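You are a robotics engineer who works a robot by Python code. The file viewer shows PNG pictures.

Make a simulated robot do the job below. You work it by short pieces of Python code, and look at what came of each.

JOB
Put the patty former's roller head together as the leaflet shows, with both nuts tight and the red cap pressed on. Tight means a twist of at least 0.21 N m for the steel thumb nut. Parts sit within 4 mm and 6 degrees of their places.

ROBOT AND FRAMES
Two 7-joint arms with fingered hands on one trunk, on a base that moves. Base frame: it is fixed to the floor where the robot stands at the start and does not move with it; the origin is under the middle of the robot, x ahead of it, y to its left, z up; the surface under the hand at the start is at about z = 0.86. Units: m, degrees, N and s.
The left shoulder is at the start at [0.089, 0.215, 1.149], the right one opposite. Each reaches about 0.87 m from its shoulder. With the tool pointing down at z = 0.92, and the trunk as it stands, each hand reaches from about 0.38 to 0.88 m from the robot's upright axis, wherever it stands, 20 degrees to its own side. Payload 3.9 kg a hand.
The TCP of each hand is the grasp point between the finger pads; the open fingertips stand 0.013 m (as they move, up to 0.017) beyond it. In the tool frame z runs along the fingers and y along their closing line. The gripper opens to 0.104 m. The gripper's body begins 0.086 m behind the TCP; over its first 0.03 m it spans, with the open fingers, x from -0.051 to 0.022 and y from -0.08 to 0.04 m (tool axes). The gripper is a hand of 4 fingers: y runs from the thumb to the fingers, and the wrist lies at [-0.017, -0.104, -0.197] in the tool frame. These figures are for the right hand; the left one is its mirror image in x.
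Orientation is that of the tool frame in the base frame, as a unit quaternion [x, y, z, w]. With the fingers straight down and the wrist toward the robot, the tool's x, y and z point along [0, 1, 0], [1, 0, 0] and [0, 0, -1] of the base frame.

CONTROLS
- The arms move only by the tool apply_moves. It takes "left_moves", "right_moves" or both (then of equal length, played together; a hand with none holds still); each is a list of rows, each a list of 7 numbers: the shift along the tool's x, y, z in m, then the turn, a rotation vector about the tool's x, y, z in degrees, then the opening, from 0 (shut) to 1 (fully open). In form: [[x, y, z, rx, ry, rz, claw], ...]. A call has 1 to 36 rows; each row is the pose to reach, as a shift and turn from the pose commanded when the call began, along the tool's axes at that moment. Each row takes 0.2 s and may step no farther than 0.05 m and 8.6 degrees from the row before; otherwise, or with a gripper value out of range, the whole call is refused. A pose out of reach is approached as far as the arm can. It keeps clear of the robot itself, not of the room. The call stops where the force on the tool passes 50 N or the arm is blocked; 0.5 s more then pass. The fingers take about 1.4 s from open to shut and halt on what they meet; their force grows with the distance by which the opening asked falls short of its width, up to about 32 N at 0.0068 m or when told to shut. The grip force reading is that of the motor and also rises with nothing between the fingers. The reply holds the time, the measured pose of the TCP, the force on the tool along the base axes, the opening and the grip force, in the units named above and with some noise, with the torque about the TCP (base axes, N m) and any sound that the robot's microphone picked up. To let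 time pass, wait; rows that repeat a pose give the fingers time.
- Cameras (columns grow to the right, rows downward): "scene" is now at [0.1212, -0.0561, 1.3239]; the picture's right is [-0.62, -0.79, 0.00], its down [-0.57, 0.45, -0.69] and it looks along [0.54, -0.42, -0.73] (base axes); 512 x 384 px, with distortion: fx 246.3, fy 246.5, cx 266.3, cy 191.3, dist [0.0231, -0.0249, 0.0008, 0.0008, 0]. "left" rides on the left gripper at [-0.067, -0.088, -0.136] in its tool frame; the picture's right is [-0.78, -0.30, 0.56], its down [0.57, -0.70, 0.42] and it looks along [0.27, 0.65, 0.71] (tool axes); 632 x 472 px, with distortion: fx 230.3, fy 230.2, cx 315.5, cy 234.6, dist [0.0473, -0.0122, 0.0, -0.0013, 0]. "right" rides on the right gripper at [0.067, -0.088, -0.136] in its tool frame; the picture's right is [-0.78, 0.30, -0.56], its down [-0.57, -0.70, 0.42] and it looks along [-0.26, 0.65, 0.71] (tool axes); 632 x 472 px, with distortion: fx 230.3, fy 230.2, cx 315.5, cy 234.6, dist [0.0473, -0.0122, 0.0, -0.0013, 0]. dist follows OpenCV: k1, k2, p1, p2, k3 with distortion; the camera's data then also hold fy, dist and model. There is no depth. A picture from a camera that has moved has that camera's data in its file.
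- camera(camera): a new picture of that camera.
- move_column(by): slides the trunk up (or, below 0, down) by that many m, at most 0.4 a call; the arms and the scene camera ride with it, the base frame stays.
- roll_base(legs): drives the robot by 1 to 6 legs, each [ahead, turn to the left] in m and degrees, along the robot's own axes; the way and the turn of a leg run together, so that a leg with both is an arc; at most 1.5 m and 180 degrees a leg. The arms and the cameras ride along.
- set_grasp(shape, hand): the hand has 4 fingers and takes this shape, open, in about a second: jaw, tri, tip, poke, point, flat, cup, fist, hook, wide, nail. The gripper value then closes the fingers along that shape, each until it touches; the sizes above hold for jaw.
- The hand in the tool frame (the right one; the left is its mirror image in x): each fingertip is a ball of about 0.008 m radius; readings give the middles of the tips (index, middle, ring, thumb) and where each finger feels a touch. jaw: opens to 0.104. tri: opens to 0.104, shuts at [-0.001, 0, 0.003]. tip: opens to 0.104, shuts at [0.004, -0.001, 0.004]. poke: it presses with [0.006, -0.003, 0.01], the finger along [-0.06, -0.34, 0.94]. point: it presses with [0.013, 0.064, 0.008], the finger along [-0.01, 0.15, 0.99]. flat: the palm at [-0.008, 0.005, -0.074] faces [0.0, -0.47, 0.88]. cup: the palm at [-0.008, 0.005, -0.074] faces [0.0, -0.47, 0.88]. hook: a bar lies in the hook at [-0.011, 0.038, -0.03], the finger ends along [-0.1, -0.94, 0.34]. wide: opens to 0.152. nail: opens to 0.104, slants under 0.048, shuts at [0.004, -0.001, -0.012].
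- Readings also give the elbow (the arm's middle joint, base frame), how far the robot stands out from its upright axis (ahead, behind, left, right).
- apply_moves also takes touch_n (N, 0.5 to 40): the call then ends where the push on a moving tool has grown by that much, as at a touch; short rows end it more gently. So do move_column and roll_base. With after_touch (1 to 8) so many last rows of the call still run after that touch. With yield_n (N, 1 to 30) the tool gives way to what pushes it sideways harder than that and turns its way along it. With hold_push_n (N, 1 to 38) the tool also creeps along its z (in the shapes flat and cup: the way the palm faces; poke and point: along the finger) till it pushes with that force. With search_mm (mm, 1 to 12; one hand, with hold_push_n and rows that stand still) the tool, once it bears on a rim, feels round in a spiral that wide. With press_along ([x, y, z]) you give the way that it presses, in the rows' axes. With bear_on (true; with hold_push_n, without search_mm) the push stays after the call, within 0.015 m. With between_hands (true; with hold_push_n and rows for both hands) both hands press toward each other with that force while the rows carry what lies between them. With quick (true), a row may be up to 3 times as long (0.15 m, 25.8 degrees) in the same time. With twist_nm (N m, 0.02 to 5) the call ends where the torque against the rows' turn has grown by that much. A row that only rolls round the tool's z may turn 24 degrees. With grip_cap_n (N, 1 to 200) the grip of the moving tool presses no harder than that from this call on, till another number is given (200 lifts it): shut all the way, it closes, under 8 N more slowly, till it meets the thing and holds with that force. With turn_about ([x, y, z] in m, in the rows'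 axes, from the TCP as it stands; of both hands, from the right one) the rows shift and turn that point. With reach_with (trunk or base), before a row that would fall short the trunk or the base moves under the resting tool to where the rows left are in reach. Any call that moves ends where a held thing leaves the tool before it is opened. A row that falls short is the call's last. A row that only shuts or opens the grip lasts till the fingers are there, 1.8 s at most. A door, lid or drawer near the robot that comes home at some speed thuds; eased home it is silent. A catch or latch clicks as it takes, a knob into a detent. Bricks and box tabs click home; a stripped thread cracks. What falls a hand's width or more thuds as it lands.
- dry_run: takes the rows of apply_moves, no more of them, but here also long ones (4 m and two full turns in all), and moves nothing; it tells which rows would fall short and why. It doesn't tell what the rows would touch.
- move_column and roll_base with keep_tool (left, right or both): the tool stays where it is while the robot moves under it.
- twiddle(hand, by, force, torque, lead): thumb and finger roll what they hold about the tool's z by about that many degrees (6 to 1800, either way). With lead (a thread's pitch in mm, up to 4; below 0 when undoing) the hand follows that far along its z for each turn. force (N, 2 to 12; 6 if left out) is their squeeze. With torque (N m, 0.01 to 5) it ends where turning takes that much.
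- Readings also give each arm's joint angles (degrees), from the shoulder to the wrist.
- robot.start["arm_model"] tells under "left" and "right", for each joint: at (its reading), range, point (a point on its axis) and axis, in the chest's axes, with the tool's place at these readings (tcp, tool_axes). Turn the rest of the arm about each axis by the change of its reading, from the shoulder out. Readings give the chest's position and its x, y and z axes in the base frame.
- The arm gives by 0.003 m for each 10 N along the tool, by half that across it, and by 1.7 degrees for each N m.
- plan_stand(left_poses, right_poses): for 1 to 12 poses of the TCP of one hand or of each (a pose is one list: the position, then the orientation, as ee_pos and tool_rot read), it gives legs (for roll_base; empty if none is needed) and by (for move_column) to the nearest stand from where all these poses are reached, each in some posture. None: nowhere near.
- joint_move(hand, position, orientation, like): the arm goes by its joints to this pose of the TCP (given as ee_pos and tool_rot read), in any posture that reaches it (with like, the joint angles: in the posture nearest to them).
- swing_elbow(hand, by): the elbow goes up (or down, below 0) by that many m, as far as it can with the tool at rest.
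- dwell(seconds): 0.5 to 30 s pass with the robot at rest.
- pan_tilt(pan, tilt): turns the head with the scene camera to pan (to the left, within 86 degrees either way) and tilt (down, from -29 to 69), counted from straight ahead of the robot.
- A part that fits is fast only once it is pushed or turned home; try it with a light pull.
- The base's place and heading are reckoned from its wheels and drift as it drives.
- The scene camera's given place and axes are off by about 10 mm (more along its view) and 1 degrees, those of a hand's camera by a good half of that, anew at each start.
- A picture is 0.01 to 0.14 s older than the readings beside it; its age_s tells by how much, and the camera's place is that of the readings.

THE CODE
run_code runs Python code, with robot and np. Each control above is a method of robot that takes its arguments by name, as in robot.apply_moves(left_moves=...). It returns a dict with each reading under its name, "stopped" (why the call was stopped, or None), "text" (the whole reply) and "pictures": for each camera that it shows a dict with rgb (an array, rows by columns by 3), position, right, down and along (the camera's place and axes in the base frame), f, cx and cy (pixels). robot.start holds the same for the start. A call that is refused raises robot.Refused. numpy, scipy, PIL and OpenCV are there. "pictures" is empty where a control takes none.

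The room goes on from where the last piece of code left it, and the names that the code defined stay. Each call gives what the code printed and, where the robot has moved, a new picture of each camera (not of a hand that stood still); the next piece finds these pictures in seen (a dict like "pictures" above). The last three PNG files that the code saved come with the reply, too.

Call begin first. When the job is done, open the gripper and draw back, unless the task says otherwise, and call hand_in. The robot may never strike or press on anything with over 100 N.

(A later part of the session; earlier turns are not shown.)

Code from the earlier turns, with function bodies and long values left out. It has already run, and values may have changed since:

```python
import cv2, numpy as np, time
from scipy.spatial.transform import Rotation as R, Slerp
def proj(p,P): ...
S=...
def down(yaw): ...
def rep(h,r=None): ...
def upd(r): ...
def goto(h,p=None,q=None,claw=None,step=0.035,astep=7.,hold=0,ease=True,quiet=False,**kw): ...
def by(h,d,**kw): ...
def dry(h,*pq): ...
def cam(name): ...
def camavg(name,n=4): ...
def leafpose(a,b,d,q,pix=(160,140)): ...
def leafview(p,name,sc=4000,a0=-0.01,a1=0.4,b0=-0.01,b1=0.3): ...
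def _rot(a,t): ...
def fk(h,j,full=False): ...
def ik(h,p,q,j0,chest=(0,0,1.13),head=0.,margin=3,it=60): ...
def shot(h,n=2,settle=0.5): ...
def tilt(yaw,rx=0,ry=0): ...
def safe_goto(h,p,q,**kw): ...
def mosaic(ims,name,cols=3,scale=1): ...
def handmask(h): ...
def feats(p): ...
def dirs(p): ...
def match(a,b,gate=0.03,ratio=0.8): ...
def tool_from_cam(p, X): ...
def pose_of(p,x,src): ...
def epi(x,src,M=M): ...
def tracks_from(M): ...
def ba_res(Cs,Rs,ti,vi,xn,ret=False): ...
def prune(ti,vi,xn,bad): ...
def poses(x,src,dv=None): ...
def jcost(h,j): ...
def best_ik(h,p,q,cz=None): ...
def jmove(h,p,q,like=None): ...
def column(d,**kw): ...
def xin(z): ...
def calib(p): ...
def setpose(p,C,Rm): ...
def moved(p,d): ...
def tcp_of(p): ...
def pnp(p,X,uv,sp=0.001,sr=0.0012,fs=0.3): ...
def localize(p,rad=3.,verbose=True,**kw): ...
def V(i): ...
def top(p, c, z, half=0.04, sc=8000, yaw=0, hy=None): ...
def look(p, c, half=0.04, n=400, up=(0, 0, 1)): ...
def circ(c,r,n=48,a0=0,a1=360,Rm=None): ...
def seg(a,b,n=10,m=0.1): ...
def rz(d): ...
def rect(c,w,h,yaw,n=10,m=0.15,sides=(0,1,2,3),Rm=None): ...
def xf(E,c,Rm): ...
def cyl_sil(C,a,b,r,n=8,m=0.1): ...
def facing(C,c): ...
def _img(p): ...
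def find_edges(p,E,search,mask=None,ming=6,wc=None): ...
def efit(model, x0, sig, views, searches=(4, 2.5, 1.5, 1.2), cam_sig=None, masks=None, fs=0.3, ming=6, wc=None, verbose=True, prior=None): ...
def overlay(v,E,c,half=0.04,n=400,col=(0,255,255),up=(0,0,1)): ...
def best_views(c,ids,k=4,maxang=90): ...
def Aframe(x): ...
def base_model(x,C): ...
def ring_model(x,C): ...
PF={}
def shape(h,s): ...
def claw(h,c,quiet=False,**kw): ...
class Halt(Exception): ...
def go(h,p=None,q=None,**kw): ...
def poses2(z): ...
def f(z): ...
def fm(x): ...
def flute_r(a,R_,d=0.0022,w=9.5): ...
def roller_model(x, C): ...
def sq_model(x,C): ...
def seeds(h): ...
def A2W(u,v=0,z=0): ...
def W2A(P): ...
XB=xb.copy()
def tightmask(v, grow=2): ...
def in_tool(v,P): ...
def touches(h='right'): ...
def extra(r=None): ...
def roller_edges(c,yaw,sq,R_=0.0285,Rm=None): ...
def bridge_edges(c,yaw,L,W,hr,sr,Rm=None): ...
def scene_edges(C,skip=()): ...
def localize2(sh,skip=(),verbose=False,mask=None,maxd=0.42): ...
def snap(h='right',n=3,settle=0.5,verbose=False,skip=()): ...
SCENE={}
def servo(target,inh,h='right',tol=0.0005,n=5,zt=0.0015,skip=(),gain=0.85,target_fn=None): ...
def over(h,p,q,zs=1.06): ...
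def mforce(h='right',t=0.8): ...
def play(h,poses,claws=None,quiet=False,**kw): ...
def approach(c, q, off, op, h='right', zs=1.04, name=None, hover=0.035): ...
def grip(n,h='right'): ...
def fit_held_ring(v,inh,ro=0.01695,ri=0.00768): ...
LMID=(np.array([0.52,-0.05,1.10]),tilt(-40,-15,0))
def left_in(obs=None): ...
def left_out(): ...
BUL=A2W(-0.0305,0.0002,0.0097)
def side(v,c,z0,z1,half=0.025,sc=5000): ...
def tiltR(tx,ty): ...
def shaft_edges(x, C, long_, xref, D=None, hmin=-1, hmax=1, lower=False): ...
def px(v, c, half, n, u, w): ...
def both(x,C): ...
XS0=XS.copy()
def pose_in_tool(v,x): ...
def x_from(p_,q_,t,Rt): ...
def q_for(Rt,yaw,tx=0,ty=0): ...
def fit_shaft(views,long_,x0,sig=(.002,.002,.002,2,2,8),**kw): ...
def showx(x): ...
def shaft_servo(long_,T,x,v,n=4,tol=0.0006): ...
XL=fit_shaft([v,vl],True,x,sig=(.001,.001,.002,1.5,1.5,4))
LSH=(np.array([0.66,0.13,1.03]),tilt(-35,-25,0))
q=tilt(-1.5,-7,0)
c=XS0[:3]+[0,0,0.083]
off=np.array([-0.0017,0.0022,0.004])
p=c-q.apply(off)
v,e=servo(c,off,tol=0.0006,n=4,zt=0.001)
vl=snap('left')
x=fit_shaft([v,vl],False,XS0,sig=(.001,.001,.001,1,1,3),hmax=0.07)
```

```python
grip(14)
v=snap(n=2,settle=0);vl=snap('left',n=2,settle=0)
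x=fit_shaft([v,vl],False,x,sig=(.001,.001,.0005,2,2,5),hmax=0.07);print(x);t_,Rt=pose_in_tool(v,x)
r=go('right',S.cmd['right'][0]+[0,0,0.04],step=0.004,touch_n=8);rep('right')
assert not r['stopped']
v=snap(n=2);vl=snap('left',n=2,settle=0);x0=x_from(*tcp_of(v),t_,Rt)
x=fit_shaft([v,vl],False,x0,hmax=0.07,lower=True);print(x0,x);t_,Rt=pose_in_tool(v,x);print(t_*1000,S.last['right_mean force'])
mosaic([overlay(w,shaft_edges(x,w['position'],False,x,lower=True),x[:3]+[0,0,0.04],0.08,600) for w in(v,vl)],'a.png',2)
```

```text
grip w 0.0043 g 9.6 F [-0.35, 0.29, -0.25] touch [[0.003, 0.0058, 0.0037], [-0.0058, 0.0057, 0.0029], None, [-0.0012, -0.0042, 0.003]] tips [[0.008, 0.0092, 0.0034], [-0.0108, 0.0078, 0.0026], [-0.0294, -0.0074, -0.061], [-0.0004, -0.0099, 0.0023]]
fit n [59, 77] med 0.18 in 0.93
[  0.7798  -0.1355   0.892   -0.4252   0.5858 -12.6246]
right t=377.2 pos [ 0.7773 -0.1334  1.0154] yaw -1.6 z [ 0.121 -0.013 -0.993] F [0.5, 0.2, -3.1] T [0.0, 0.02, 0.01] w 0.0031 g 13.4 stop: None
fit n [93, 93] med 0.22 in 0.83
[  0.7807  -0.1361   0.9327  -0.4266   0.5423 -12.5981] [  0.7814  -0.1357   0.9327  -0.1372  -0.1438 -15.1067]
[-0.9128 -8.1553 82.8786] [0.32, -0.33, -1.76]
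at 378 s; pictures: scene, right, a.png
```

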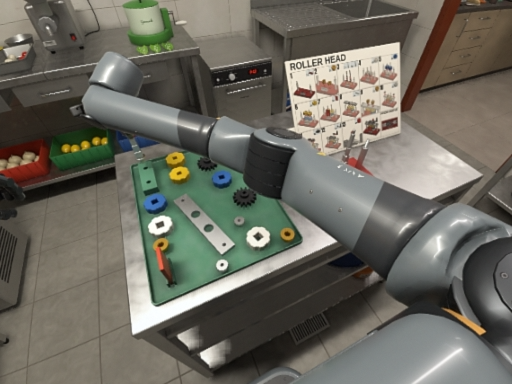

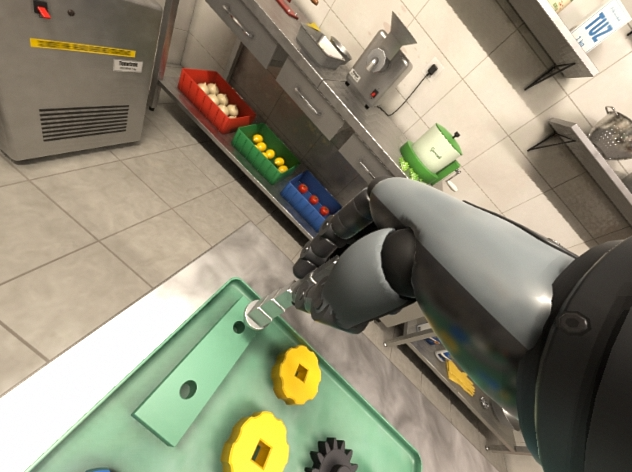

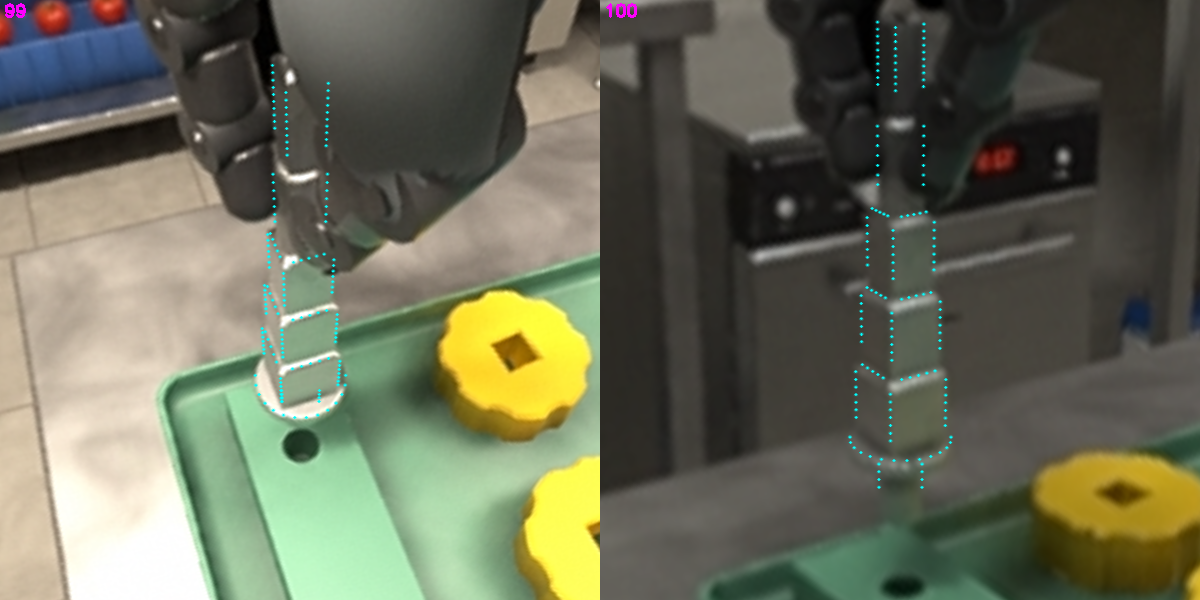

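```python
go('right',[0.70,-0.17,1.07],step=0.02)
column(0.06)
q=q_for(Rt,XB[3]);T=BUL+[0,0,0.025+0.006];p=T-q.apply(t_)
go('right',[p[0],p[1],1.13],q,step=0.03)
go('left',[0.60,0.15,1.10],tilt(-35,-20,0));left_in()
r=go('right',p+[0,0,0.015],step=0.006,touch_n=4);rep('right')
v=snap(n=2);vl=snap('left',n=2,settle=0);x0=x_from(*tcp_of(v),t_,Rt)
x=fit_shaft([v,vl],False,x0,hmax=0.07,lower=True);print(showx(x0));print(showx(x),efit.sd)
mosaic([overlay(w,shaft_edges(x,w['position'],False,x,lower=True),x[:3]+[0,0,0.04],0.09,800) for w in(v,vl)],'a.png',2)
```

```text
chest [0.0012, 0.0005, 1.2502] None
right t=396.6 pos [ 0.3938 -0.5136  1.0239] yaw -1.6 z [ 0.118 -0.013 -0.993] F [-0.5, -0.2, -2.1] T [0.0, -0.01, -0.04] w 0.0019 g 13.4 stop: None
fit n [59, 62] med 0.27 in 0.78
uvz [-29.43  -0.4   58.95] lean(u,v) -0.12 0.01 yaw -0.1
uvz [-30.33   0.6   57.97] lean(u,v) 2.03 0.86 yaw 14.0 [0.0001 0.0001 0.0002 0.2766 0.2265 0.8765]
at 397 s; pictures: scene, right, left, a.png
```

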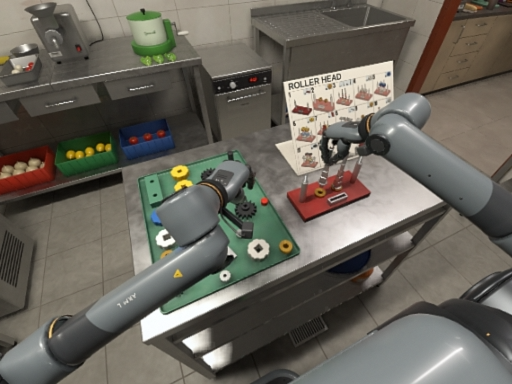

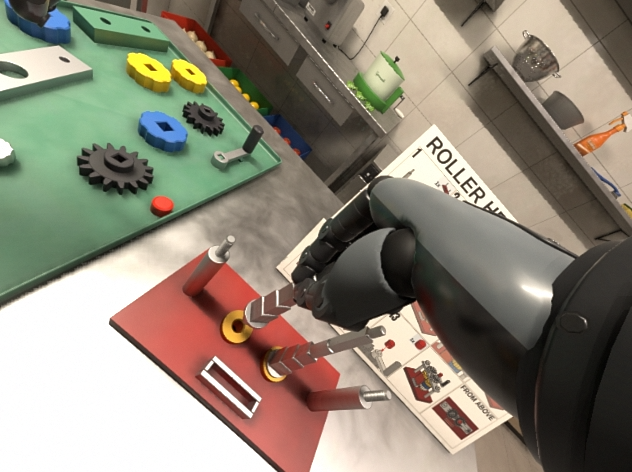

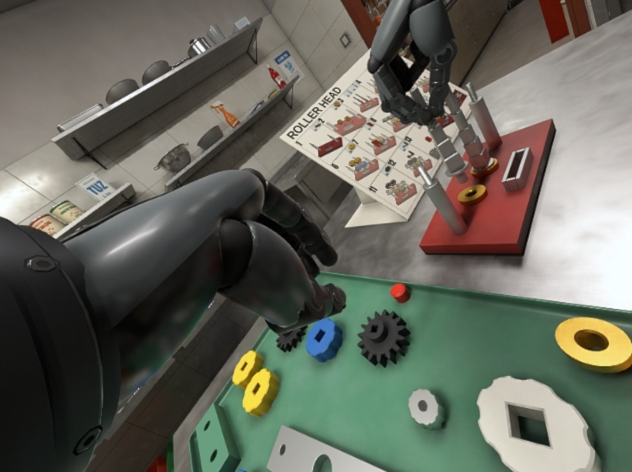

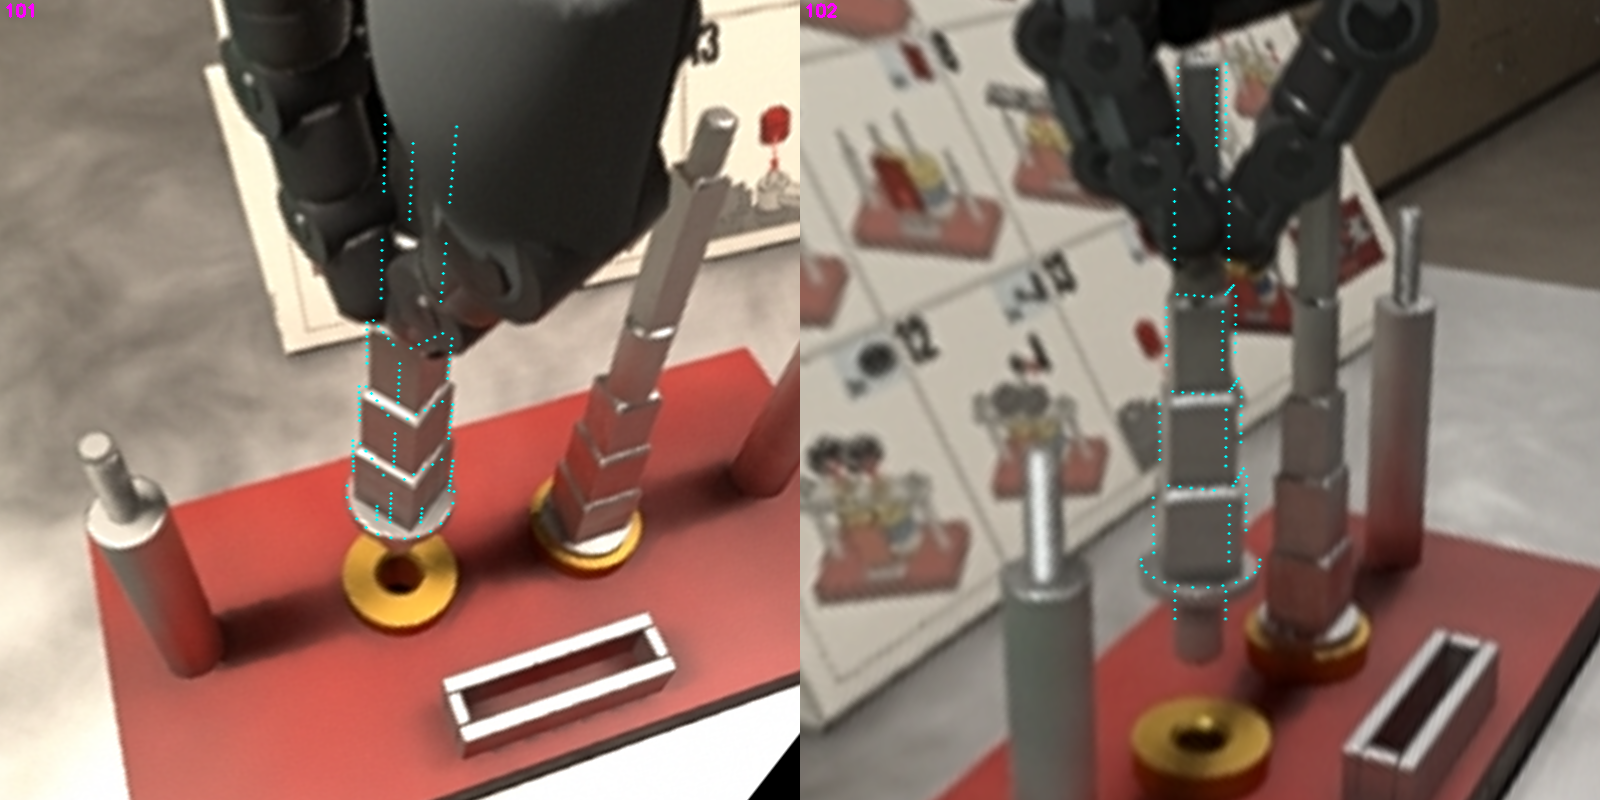

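```python
def fit_shaft_ms(views,long_,x0,yaws,sig=(.002,.002,.002,2,2,6),**kw):
    out=[]
    for dy in yaws:
        xi=np.array(x0);xi[5]+=dy
        x=fit_shaft(views,long_,xi,sig,**kw);out.append((efit.inl,x));print('   ',dy,showx(x))
    return max(out,key=lambda a:a[0])[1]
x=fit_shaft_ms([v,vl],False,x0,(20,30),hmax=0.07,lower=True);print(showx(x),S.last.get('right_touch'),S.last['right_fingertips'])
mosaic([overlay(w,shaft_edges(x,w['position'],False,x,lower=True),x[:3]+[0,0,0.02],0.06,600) for w in(v,vl)],'a.png',2)
```

```text
fit n [75, 72] med 0.13 in 0.86
    20 uvz [-29.93   1.08  57.04] lean(u,v) 2.73 1.76 yaw 36.3
fit n [76, 98] med 0.15 in 0.84
    30 uvz [-29.9    1.22  57.04] lean(u,v) 2.71 1.58 yaw 36.5
uvz [-29.93   1.08  57.04] lean(u,v) 2.73 1.76 yaw 36.3 [[0.0012, 0.0033, 0.002], [-0.0085, 0.0082, 0.0035], None, [-0.0034, -0.0018, 0.0034]] [[0.0076, 0.0016, 0.0026], [-0.0106, 0.0112, 0.0048], [-0.029, -0.0033, -0.0642], [-0.0015, -0.0071, 0.0019]]
at 397 s; pictures: a.png
```

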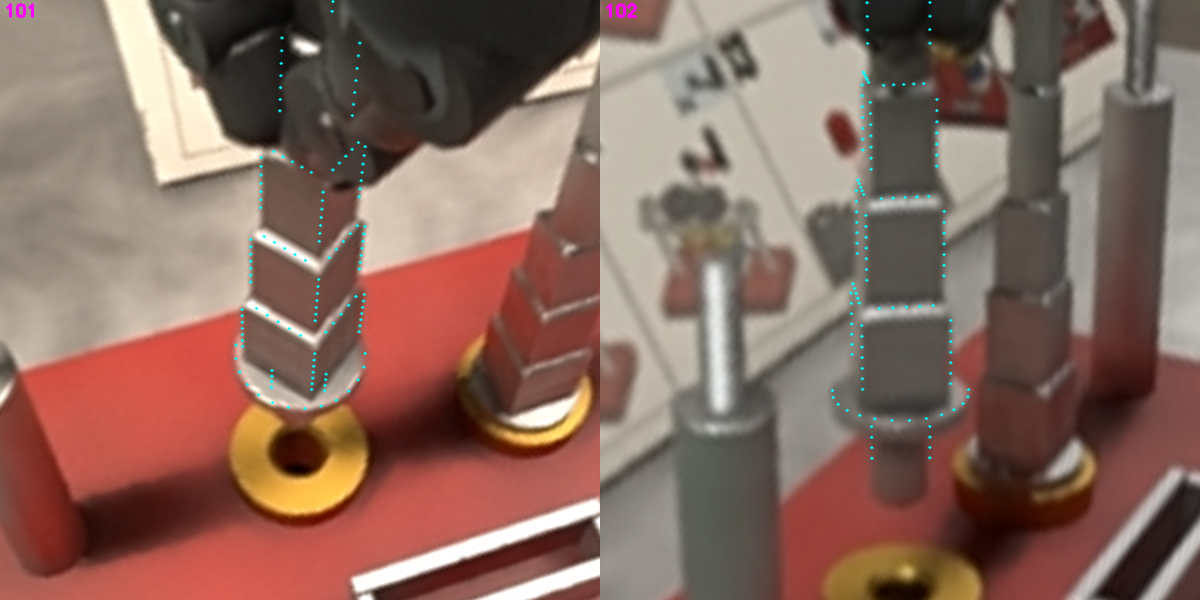

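```python
def shaft_step(T,x,v):
    t_,Rt=pose_in_tool(v,x);p_,q_=tcp_of(v);pc,qc=S.cmd['right']
    dq=R.from_matrix(tiltR(x[3],x[4]).T)
    dp=T-(p_+(dq*q_).apply(t_+Rt@[0,0,-0.025]))
    go('right',pc+dp,dq*qc,step=0.012,grip_cap_n=10)
    v=snap(n=1,settle=0);vl=snap('left',n=1,settle=0);x0=x_from(*tcp_of(v),t_,Rt)
    x=fit_shaft_ms([v,vl],False,x0,(0,10),sig=(.0015,.0015,.001,1.5,1.5,6),hmax=0.07,lower=True)
    e=T-(x[:3]+tiltR(x[3],x[4])@[0,0,-0.025]);print(showx(x),'tip err',(e*1000).round(2),S.last['right_fingertips'],S.last['clock'])
    return x,v,vl,e
x,v,vl,e=shaft_step(BUL+[0,0,0.004],x,v)
if np.linalg.norm(e[:2])>0.0025 or np.hypot(x[3],x[4])>1.5: x,v,vl,e=shaft_step(BUL+[0,0,0.004],x,v)
t_,Rt=pose_in_tool(v,x);pc,qc=S.cmd['right'];p1=pc+[e[0],e[1],-0.001]
r=play('right',[(p1,qc)]+[(p1-[0,0,0.003*k],qc) for k in range(1,11)],touch_n=4.5);print(mforce(t=0.5))
v=snap(n=2,settle=0);vl=snap('left',n=2,settle=0);x0=x_from(*tcp_of(v),t_,Rt)
x=fit_shaft_ms([v,vl],False,x0,(0,10),sig=(.001,.001,.002,1.5,1.5,6),hmax=0.07);print(showx(x0));print(showx(x))
mosaic([overlay(w,shaft_edges(x,w['position'],False,x),x[:3]+[0,0,0.04],0.08,700) for w in(v,vl)],'a.png',2)
```

```text
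fit n [71, 96] med 0.13 in 0.89
    0 uvz [-30.51   0.5   36.79] lean(u,v) 0.04 -0.96 yaw 39.7
fit n [71, 97] med 0.13 in 0.88
    10 uvz [-30.51   0.5   36.82] lean(u,v) 0.03 -0.97 yaw 39.7
uvz [-30.51   0.5   36.79] lean(u,v) 0.04 -0.96 yaw 39.7 tip err [-0.7   0.16  1.91] [[0.0076, 0.0016, 0.0026], [-0.0114, 0.0129, 0.0049], [-0.029, -0.0033, -0.0642], [-0.0013, -0.0078, 0.002]] 398.2
right t=400.9 pos [ 0.39   -0.5073  0.9797] yaw -1.3 z [ 0.139 -0.065 -0.988] F [-1.1, -1.2, -1.4] T [0.0, 0.01, 0.02] w 0.0025 g 10.4 stop: stopped in row 11 (right hand): the force on the tool changed by as much as was asked; the commanded pose now lies on the row's line, as far along as the tool got
[-0.11 -0.43 -0.86]
fit n [84, 97] med 0.15 in 0.88
    0 uvz [-30.84   0.68  12.83] lean(u,v) -0.33 -0.20 yaw 39.2
fit n [84, 95] med 0.15 in 0.88
    10 uvz [-30.9    0.59  12.97] lean(u,v) -0.26 -0.11 yaw 39.2
uvz [-31.12   1.87  14.25] lean(u,v) 0.03 -1.04 yaw 39.7
uvz [-30.9    0.59  12.97] lean(u,v) -0.26 -0.11 yaw 39.2
at 401 s; pictures: scene, right, a.png
```

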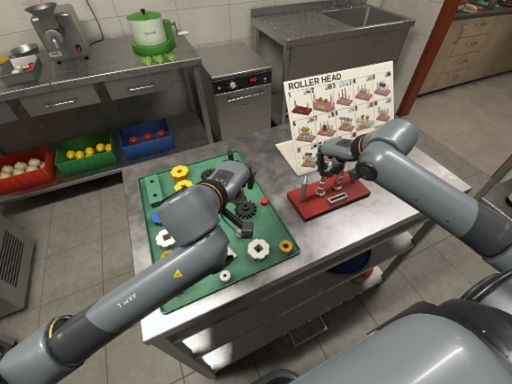

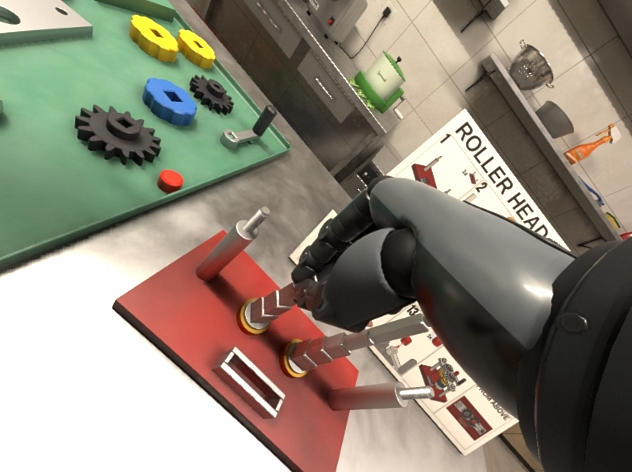

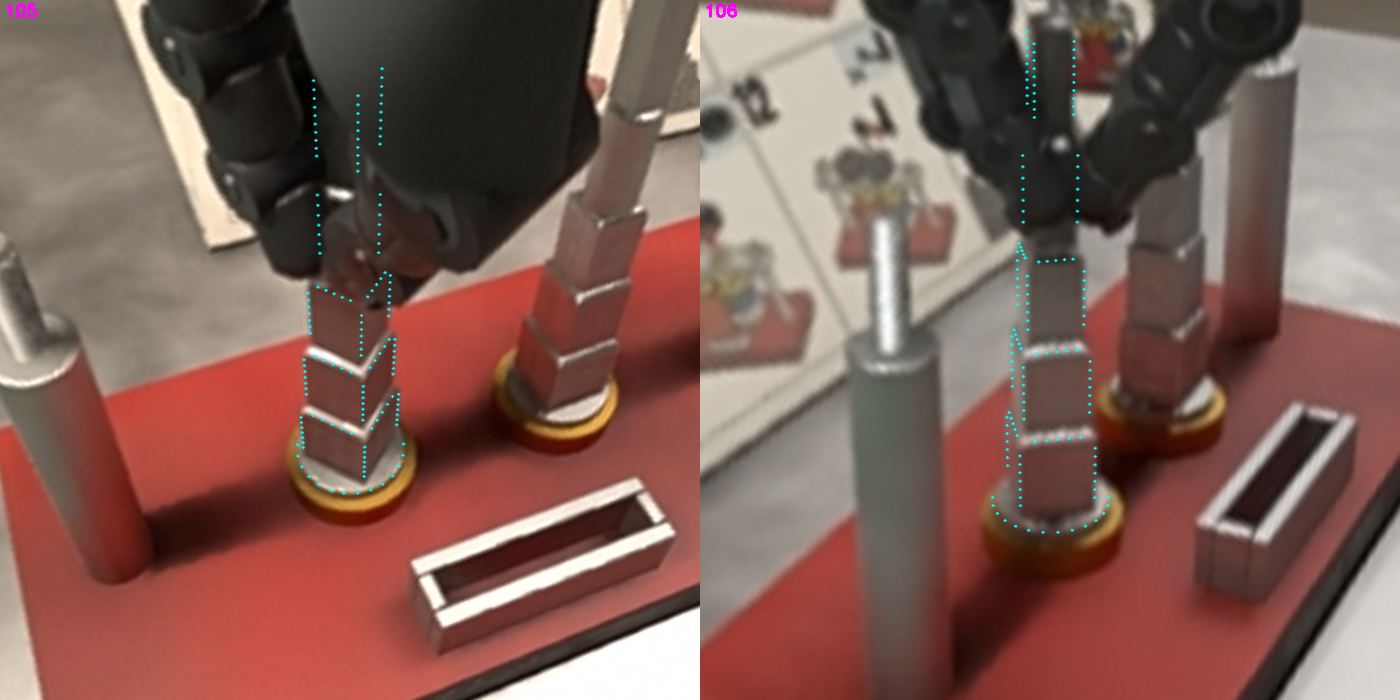

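```python
def spin(h,centre,ang,astep=4,dz=0,**kw):
    pc,qc=S.cmd[h];pm=tcp_of(V(len(S.shots)-1))[0] if False else None
    n=max(1,int(np.ceil(abs(ang)/astep)));poses=[]
    for k in range(1,n+1):
        d=R.from_euler('z',ang*k/n,degrees=True);poses.append((centre+d.apply(pc-centre)+[0,0,dz*k/n],d*qc))
    t=dry(h,poses[-1])
    if not t.startswith('every row'): raise Halt(t[:400])
    return play(h,poses,**kw)
p_,q_=tcp_of(v);cen=x[:3]+(S.cmd['right'][0]-p_)
t_,Rt=pose_in_tool(v,x)
r=spin('right',cen,-39,dz=0.0005,touch_n=4);print(mforce(t=0.5))
v=snap(n=2,settle=0);vl=snap('left',n=2,settle=0);x0=x_from(*tcp_of(v),t_,Rt)
x=fit_shaft_ms([v,vl],False,x0,(0,10),sig=(.001,.001,.002,1.5,1.5,6),hmax=0.07);print(showx(x0));print(showx(x))
mosaic([overlay(w,shaft_edges(x,w['position'],False,x),x[:3]+[0,0,0.06],0.1,700) for w in(v,vl)],'a.png',2)
```

```text
right t=403.8 pos [ 0.3948 -0.5059  0.9808] yaw -40.3 z [ 0.069 -0.135 -0.988] F [0.6, -0.5, -1.6] T [0.03, -0.02, 0.0] w 0.0035 g 9.8 stop: None
[ 0.01 -0.23 -1.91]
fit n [87, 99] med 0.12 in 0.96
    0 uvz [-29.86   0.65  12.26] lean(u,v) -0.57 -0.28 yaw -0.3
fit n [86, 104] med 0.13 in 0.86
    10 uvz [-31.59  -0.36  15.8 ] lean(u,v) -0.97 -0.42 yaw -0.2
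uvz [-30.84   0.18  13.19] lean(u,v) -0.05 -0.09 yaw 0.3
uvz [-29.86   0.65  12.26] lean(u,v) -0.57 -0.28 yaw -0.3
at 404 s; pictures: scene, right, a.png
```

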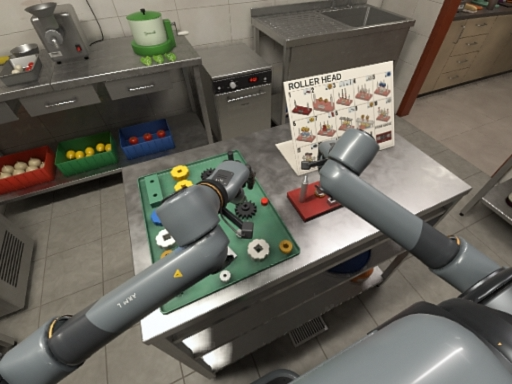

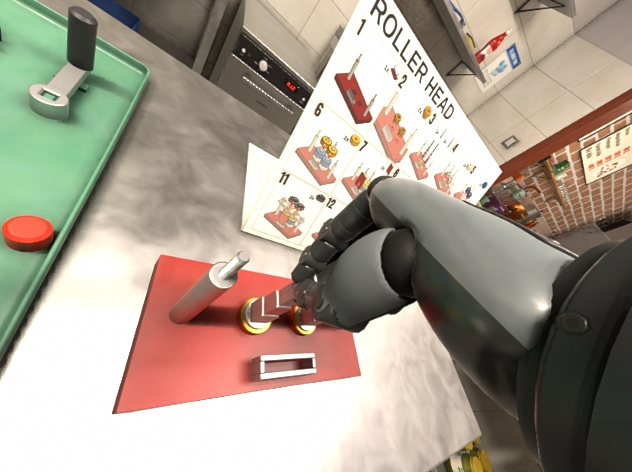

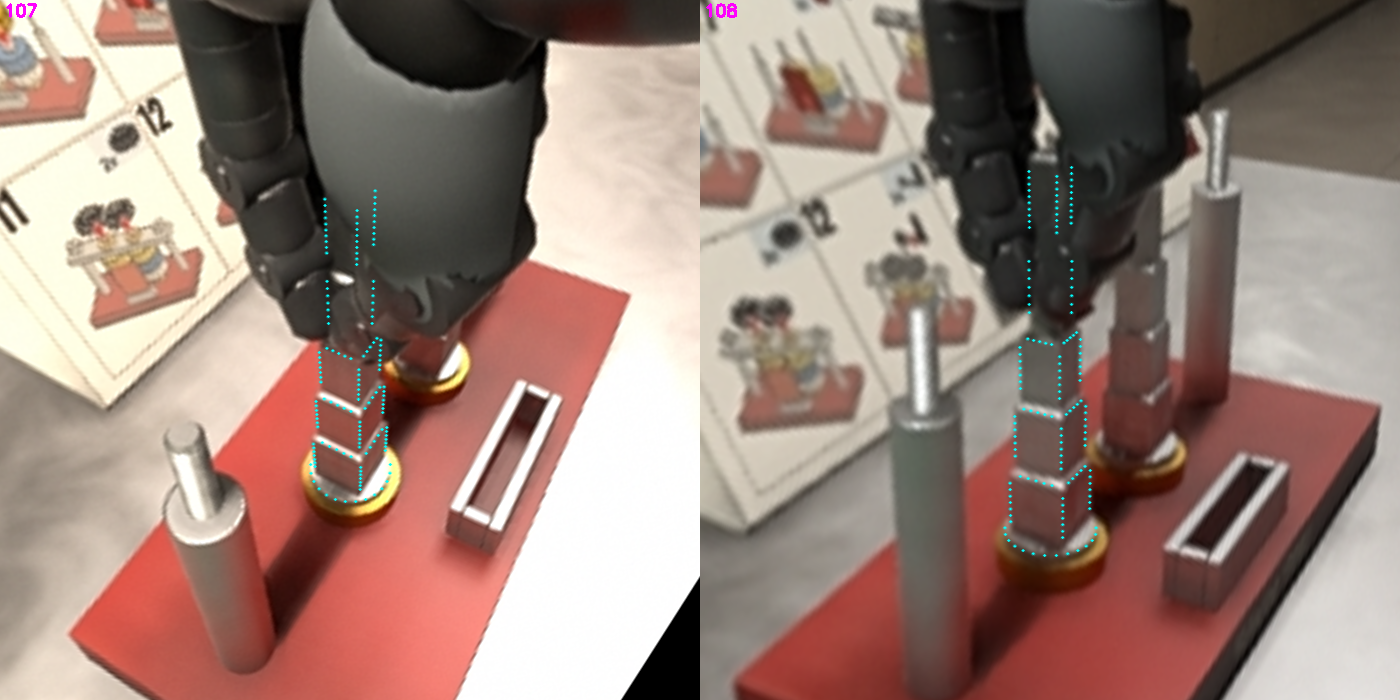

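```python
go('right',S.cmd['right'][0]+[0,0,-0.0015],step=0.001,ease=False)
claw('right',0.27,quiet=True)
r=go('right',S.cmd['right'][0]+[0,0,0.10],step=0.008,touch_n=3);rep('right')
SCENE.pop('shL',None)
vs=[snap('left')]
for u,v_,z,yw in[(0.0,0.0,0.21,-40),(0.03,0.01,0.21,0),(0.07,0.0,0.20,25),(0.05,-0.07,0.15,-10)]:
    if z<0.19: go('right',A2W(u,v_,0.21),down(yw))
    go('right',A2W(u,v_,z),down(yw));vs.append(snap())
XS=fit_shaft(vs,False,np.r_[A2W(-0.0305,0.0003,0.0133),0,0,XB[3]],sig=(.001,.001,.001,1,1,5));print(showx(XS),efit.sd)
XL=fit_shaft(vs,True,XL,sig=(.001,.001,.001,1,1,5));print(showx(XL),efit.sd)
mosaic([overlay(w,[shaft_edges(XS,w['position'],False,XS),shaft_edges(XL,w['position'],True,XL)],A2W(0,0,0.08),0.1,620) for w in vs],'a.png',3)
```

```text
right t=411.1 pos [ 0.3942 -0.5058  1.079 ] yaw -40.3 z [ 0.068 -0.138 -0.988] F [-0.3, 0.6, -0.1] T [0.05, -0.02, 0.0] w 0.0277 g 0.1 stop: None
fit n [146, 142, 144, 133, 148] med 0.16 in 0.90
uvz [-30.74   0.07  13.31] lean(u,v) 0.03 -0.06 yaw 0.2 [0.0001 0.     0.0001 0.0375 0.0456 0.2451]
fit n [146, 112, 150, 151, 145] med 0.15 in 0.87
uvz [30.13 -0.61 13.33] lean(u,v) 0.02 0.04 yaw 1.6 [0.0001 0.0001 0.0001 0.0368 0.045  0.2754]
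at 421 s; pictures: scene, right, a.png
```

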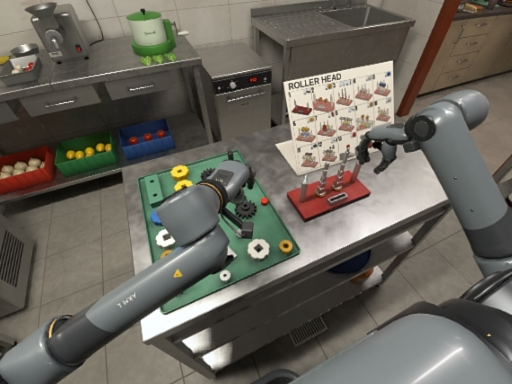

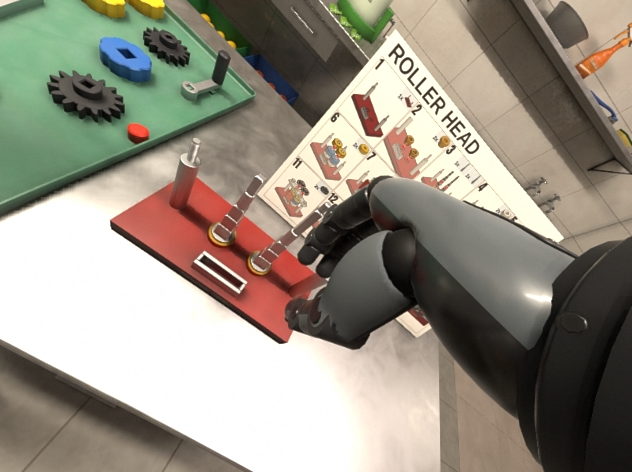

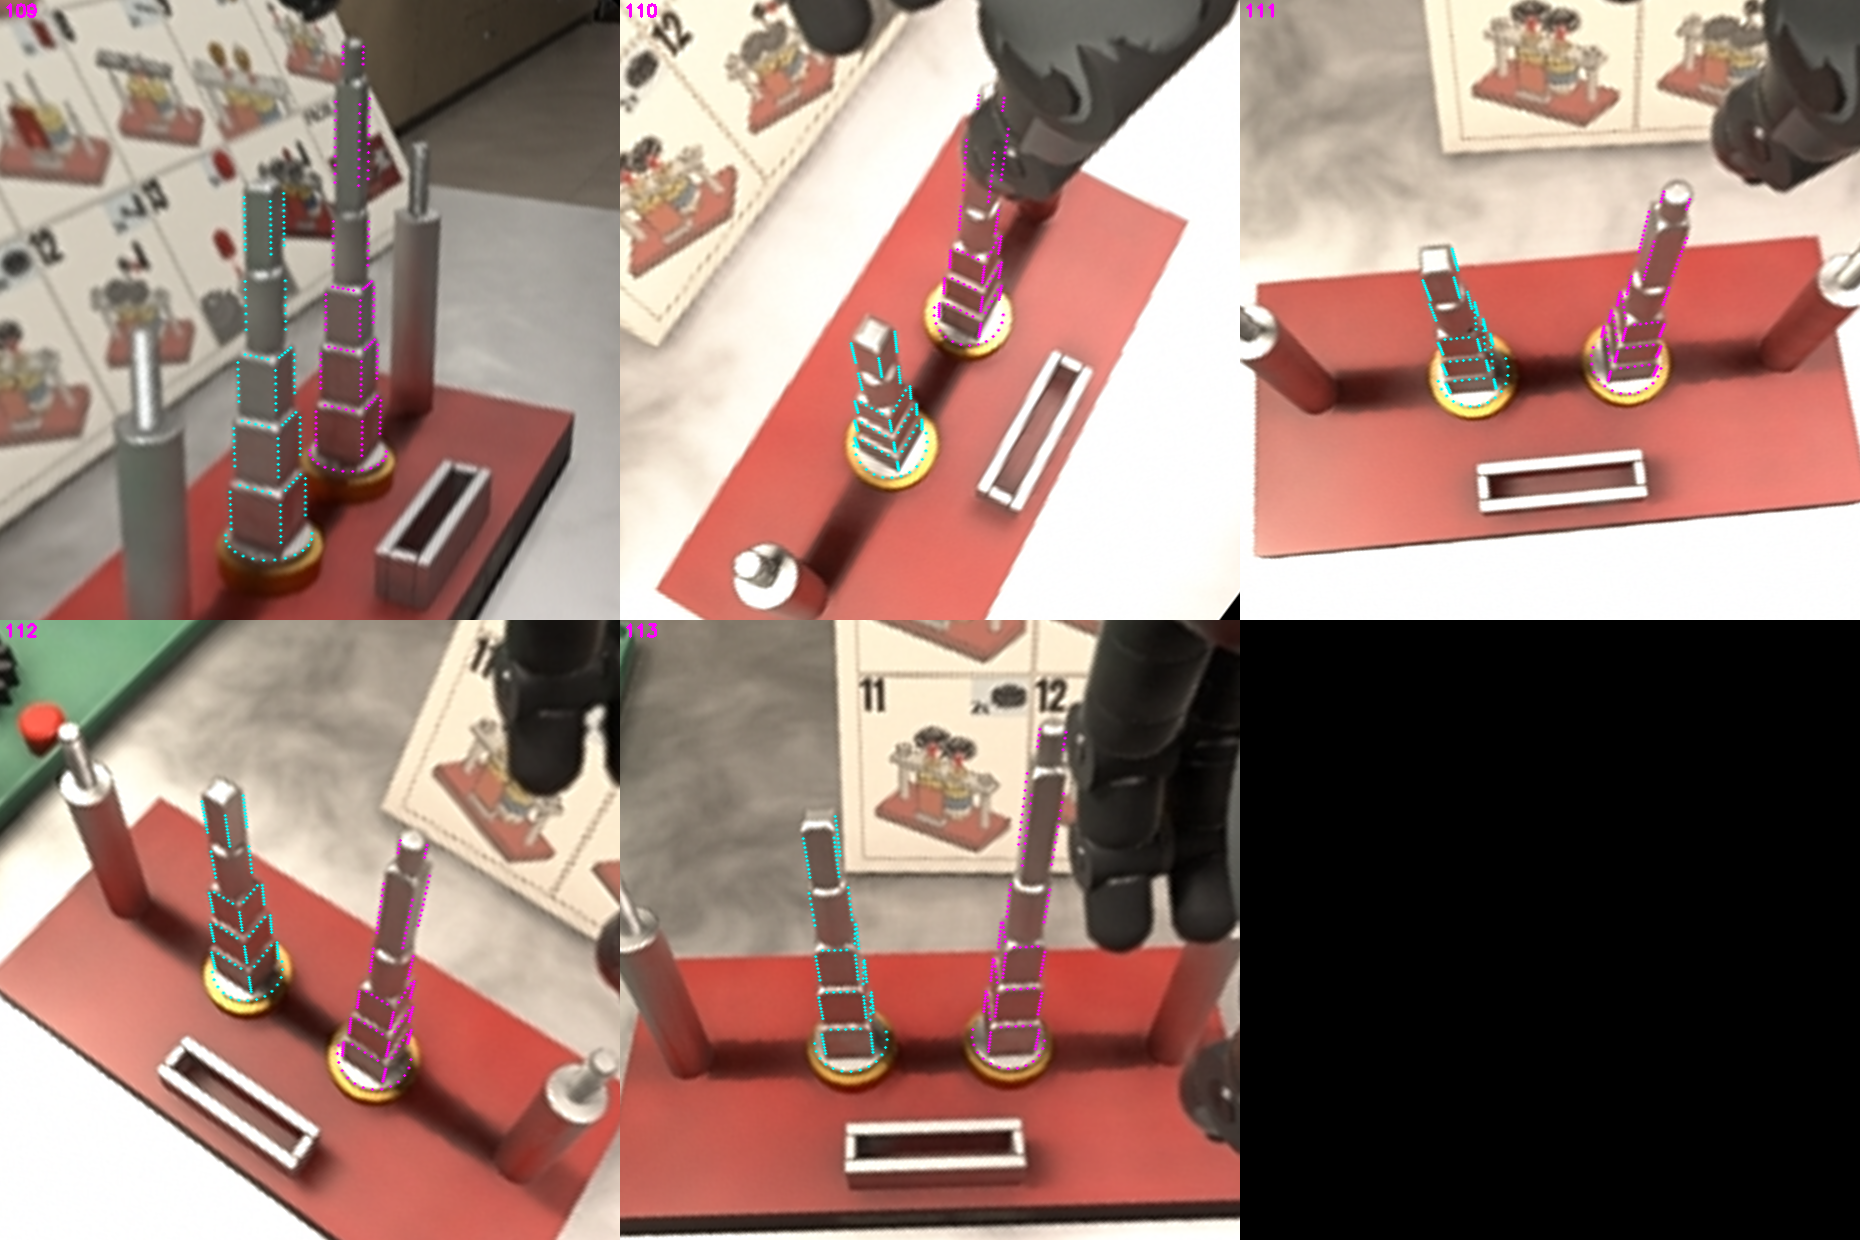

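```python
lib19 = r'''
RH=0.022
def fit_roller(views,x0,sq,sig=(.002,.002,0,0,0,4),side_=False,searches=(3,2,1.2),R_=0.0292):
    def model(x,C):
        Rm=tiltR(x[3],x[4]);E=[roller_edges(x[:3],x[5],sq,R_,Rm)]
        if side_:
            a=facing(C,x0[:3]);Eb=[circ([0,0,-RH+0.0008],R_-0.0002,3,45*k+22.5-8,45*k+22.5+8) for k in range(8) if np.cos(np.radians(x0[5]+45*k+22.5-a))>0.3]
            if (C[2]-x0[2])<1.6*np.linalg.norm((C-x0[:3])[:2]): E.append(xf(np.vstack(Eb),x[:3],Rm@rz(x[5])))
        return np.vstack(E)
    x,_=efit(model,x0,sig,views,masks=[tightmask(w) for w in views],searches=searches)
    fit_roller.model=model
    return x
def pick_roller(k,yaw,force=12,op=0.62,depth=0.0055):
    c=PF[k][:3].copy();c[2]=0.8844
    v=approach(c,down(yaw),np.array([-0.0015,0.0008,0.004-depth]),op,name=k)
    x=fit_roller([v],np.r_[c,0,0,PF[k][3]],PF[k][4]);print('before',x,in_tool(v,x[:3])*1000)
    grip(force)
    v=snap(settle=0);x=fit_roller([v],x,PF[k][4]);t_,Rt=pose_in_tool(v,x);print('held',x,t_*1000)
    im1=overlay(v,fit_roller.model(x,v['position']),x[:3],0.06,500)
    r=go('right',S.cmd['right'][0]+[0,0,0.035],step=0.008)
    v=snap();x0=x_from(*tcp_of(v),t_,Rt);x=fit_roller([v],x0,PF[k][4]);t_,Rt=pose_in_tool(v,x);print('lifted',x-x0,t_*1000,S.last['right_mean force'])
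    mosaic([im1,overlay(v,fit_roller.model(x,v['position']),x[:3],0.06,500)],'a.png',2)
    return t_,Rt
'''
open('/workdir/lib19.py','w').write(lib19)
exec(lib19)
go('right',S.cmd['right'][0]+[0,0,0.06]);left_out()
go('right',[0.45,-0.33,1.09],down(10))
t_,Rt=pick_roller('w1',25)
```

```text
servo err [-1.36 -1.95  3.04]
  servo err [ 0.4   0.1  -0.86]
  servo err [-0.65  1.45 -1.02]
  servo err [ 0.19 -0.79  0.15]
fit n [6] med 0.07 in 1.00
before [ 0.5553 -0.0805  0.8844  0.      0.     77.6869] [-1.9186  0.6947 -1.6496]
grip w 0.0502 g 12.5 F [-0.07, 0.29, -0.23] touch [[0.0085, 0.0282, 0.0039], [-0.0094, 0.0284, 0.0046], None, [0.0001, -0.0278, 0.0024]] tips [[0.0098, 0.0321, 0.0041], [-0.0108, 0.0328, 0.0039], [-0.0305, -0.0064, -0.0626], [0.0002, -0.0346, 0.0032]]
fit n [6] med 0.12 in 1.00
held [ 0.5554 -0.0808  0.8844  0.      0.     77.687 ] [-2.0923  0.5952 -1.6371]
fit n [8] med 0.10 in 1.00
lifted [-0.0001  0.      0.      0.      0.     -0.1018] [-2.0597  0.5504 -1.6371] [0.29, 0.27, -0.47]
at 444 s; pictures: scene, right, left, a.png
```

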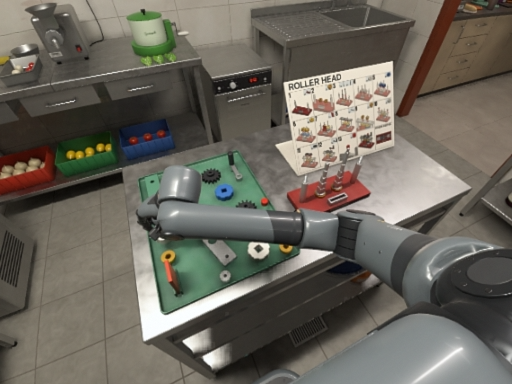

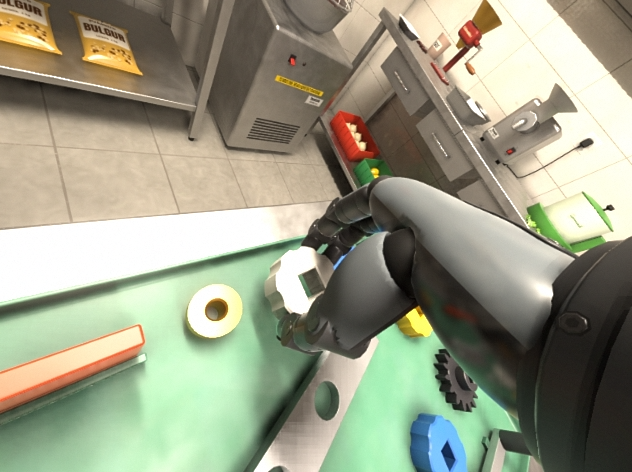

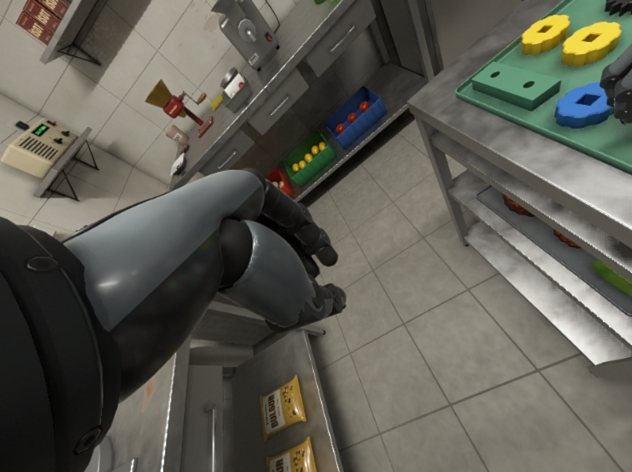

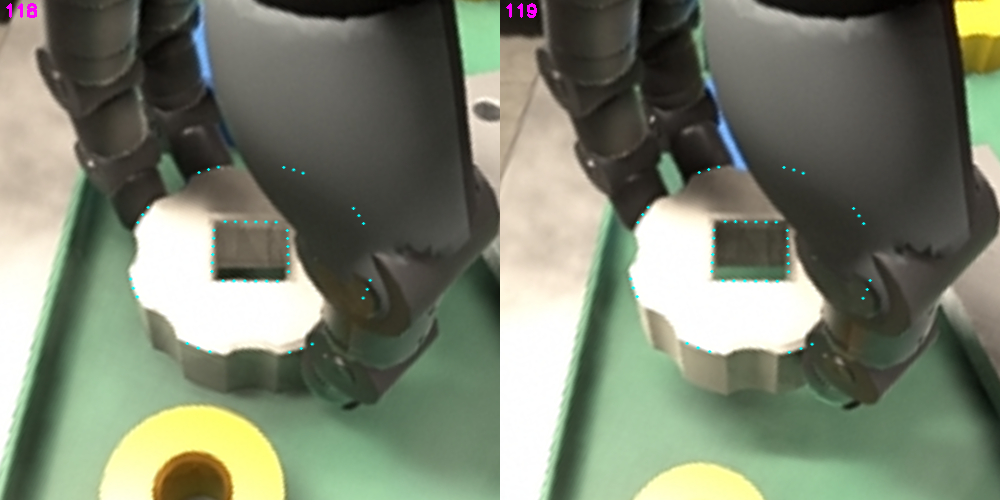

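```python
lib20 = r'''
def geomask(v,pad=0.0):
    h=v['hand'];p_,q_=tcp_of(v);m=np.zeros((472,632),np.uint8);T=v['tips'];sx=1 if h=='right' else -1
    def caps(a,b,ra,rb):
        for t in np.linspace(0,1,8):
            P=p_+q_.apply(np.array(a)*(1-t)+np.array(b)*t);u=proj(v,P)[0];d=(P-v['position'])@v['along']
            cv2.circle(m,(int(round(u[0]*8)),int(round(u[1]*8))),int(8*231*(ra*(1-t)+rb*t+pad)/d),255,-1,8,3)
    t=T[3];j1=t+[0,-0.010,-0.016];j2=np.array([0,t[1]*0.55-0.027,-0.040])
    caps(t,j1,0.008,0.0098);caps(j1,j2,0.0098,0.011)
    for f in T[:3]:
        if f[2]<-0.03: continue
        j1=f+[0,0.010,-0.016];j2=np.array([f[0],f[1]*0.6+0.031,-0.036])
        caps(f,j1,0.008,0.0098);caps(j1,j2,0.0098,0.011);caps(j2,[f[0],0.036,-0.078],0.011,0.012)
    body=np.array([[632,235],[585,252],[560,245],[470,203],[420,181],[385,175],[370,184],[366,215],[380,230],[356,241],[336,266],[323,289],[318,330],[355,361],[370,336],[418,306],[450,362],[520,425],[530,472],[632,472]])
    if h=='left': body=np.c_[631-body[:,0],body[:,1]]
    cv2.fillPoly(m,[body.astype(np.int32)],255)
    return m
def tightmask(v,grow=2):
    if v['hand']=='scene': return None
    g=geomask(v);z=cv2.dilate(g,np.ones((7,7),np.uint8))
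    im=v['rgb'].astype(int);mx=im.max(2);mn=im.min(2)
    dark=(((mx<110)&(mx-mn<0.35*mx+8)&(z>0))|(g>0)).astype(np.uint8)*255
    return 255-cv2.dilate(dark,cv2.getStructuringElement(cv2.MORPH_ELLIPSE,(2*grow+1,2*grow+1)))
'''
open('/workdir/lib20.py','w').write(lib20)
exec(lib20)
ims=[]
for i in(119,43,87,113,109):
    w=V(i);g=geomask(w);im=cv2.resize(w['rgb'],None,fx=3,fy=3,interpolation=cv2.INTER_CUBIC)
    cs,_=cv2.findContours(cv2.resize(g,None,fx=3,fy=3,interpolation=cv2.INTER_NEAREST),cv2.RETR_LIST,cv2.CHAIN_APPROX_NONE);cv2.drawContours(im,cs,-1,(255,0,255),1)
    ims.append(im[480:1140,690:1290] if w['hand']=='right' else im[480:1140,600:1200])
mosaic(ims,'a.png',3)
v=V(119);x0=x_from(*tcp_of(v),t_,Rt);x=fit_roller([v],x0,PF['w1'][4]);t_,Rt=pose_in_tool(v,x);print(x-x0,t_*1000,efit.sd)
```

```text
fit n [26] med 0.10 in 0.92
[ 0.0001 -0.0001  0.      0.      0.     -0.1084] [-2.1438  0.5775 -1.6369] [0.0001 0.0001 0.     0.     0.     1.0758]
at 444 s; pictures: a.png
```

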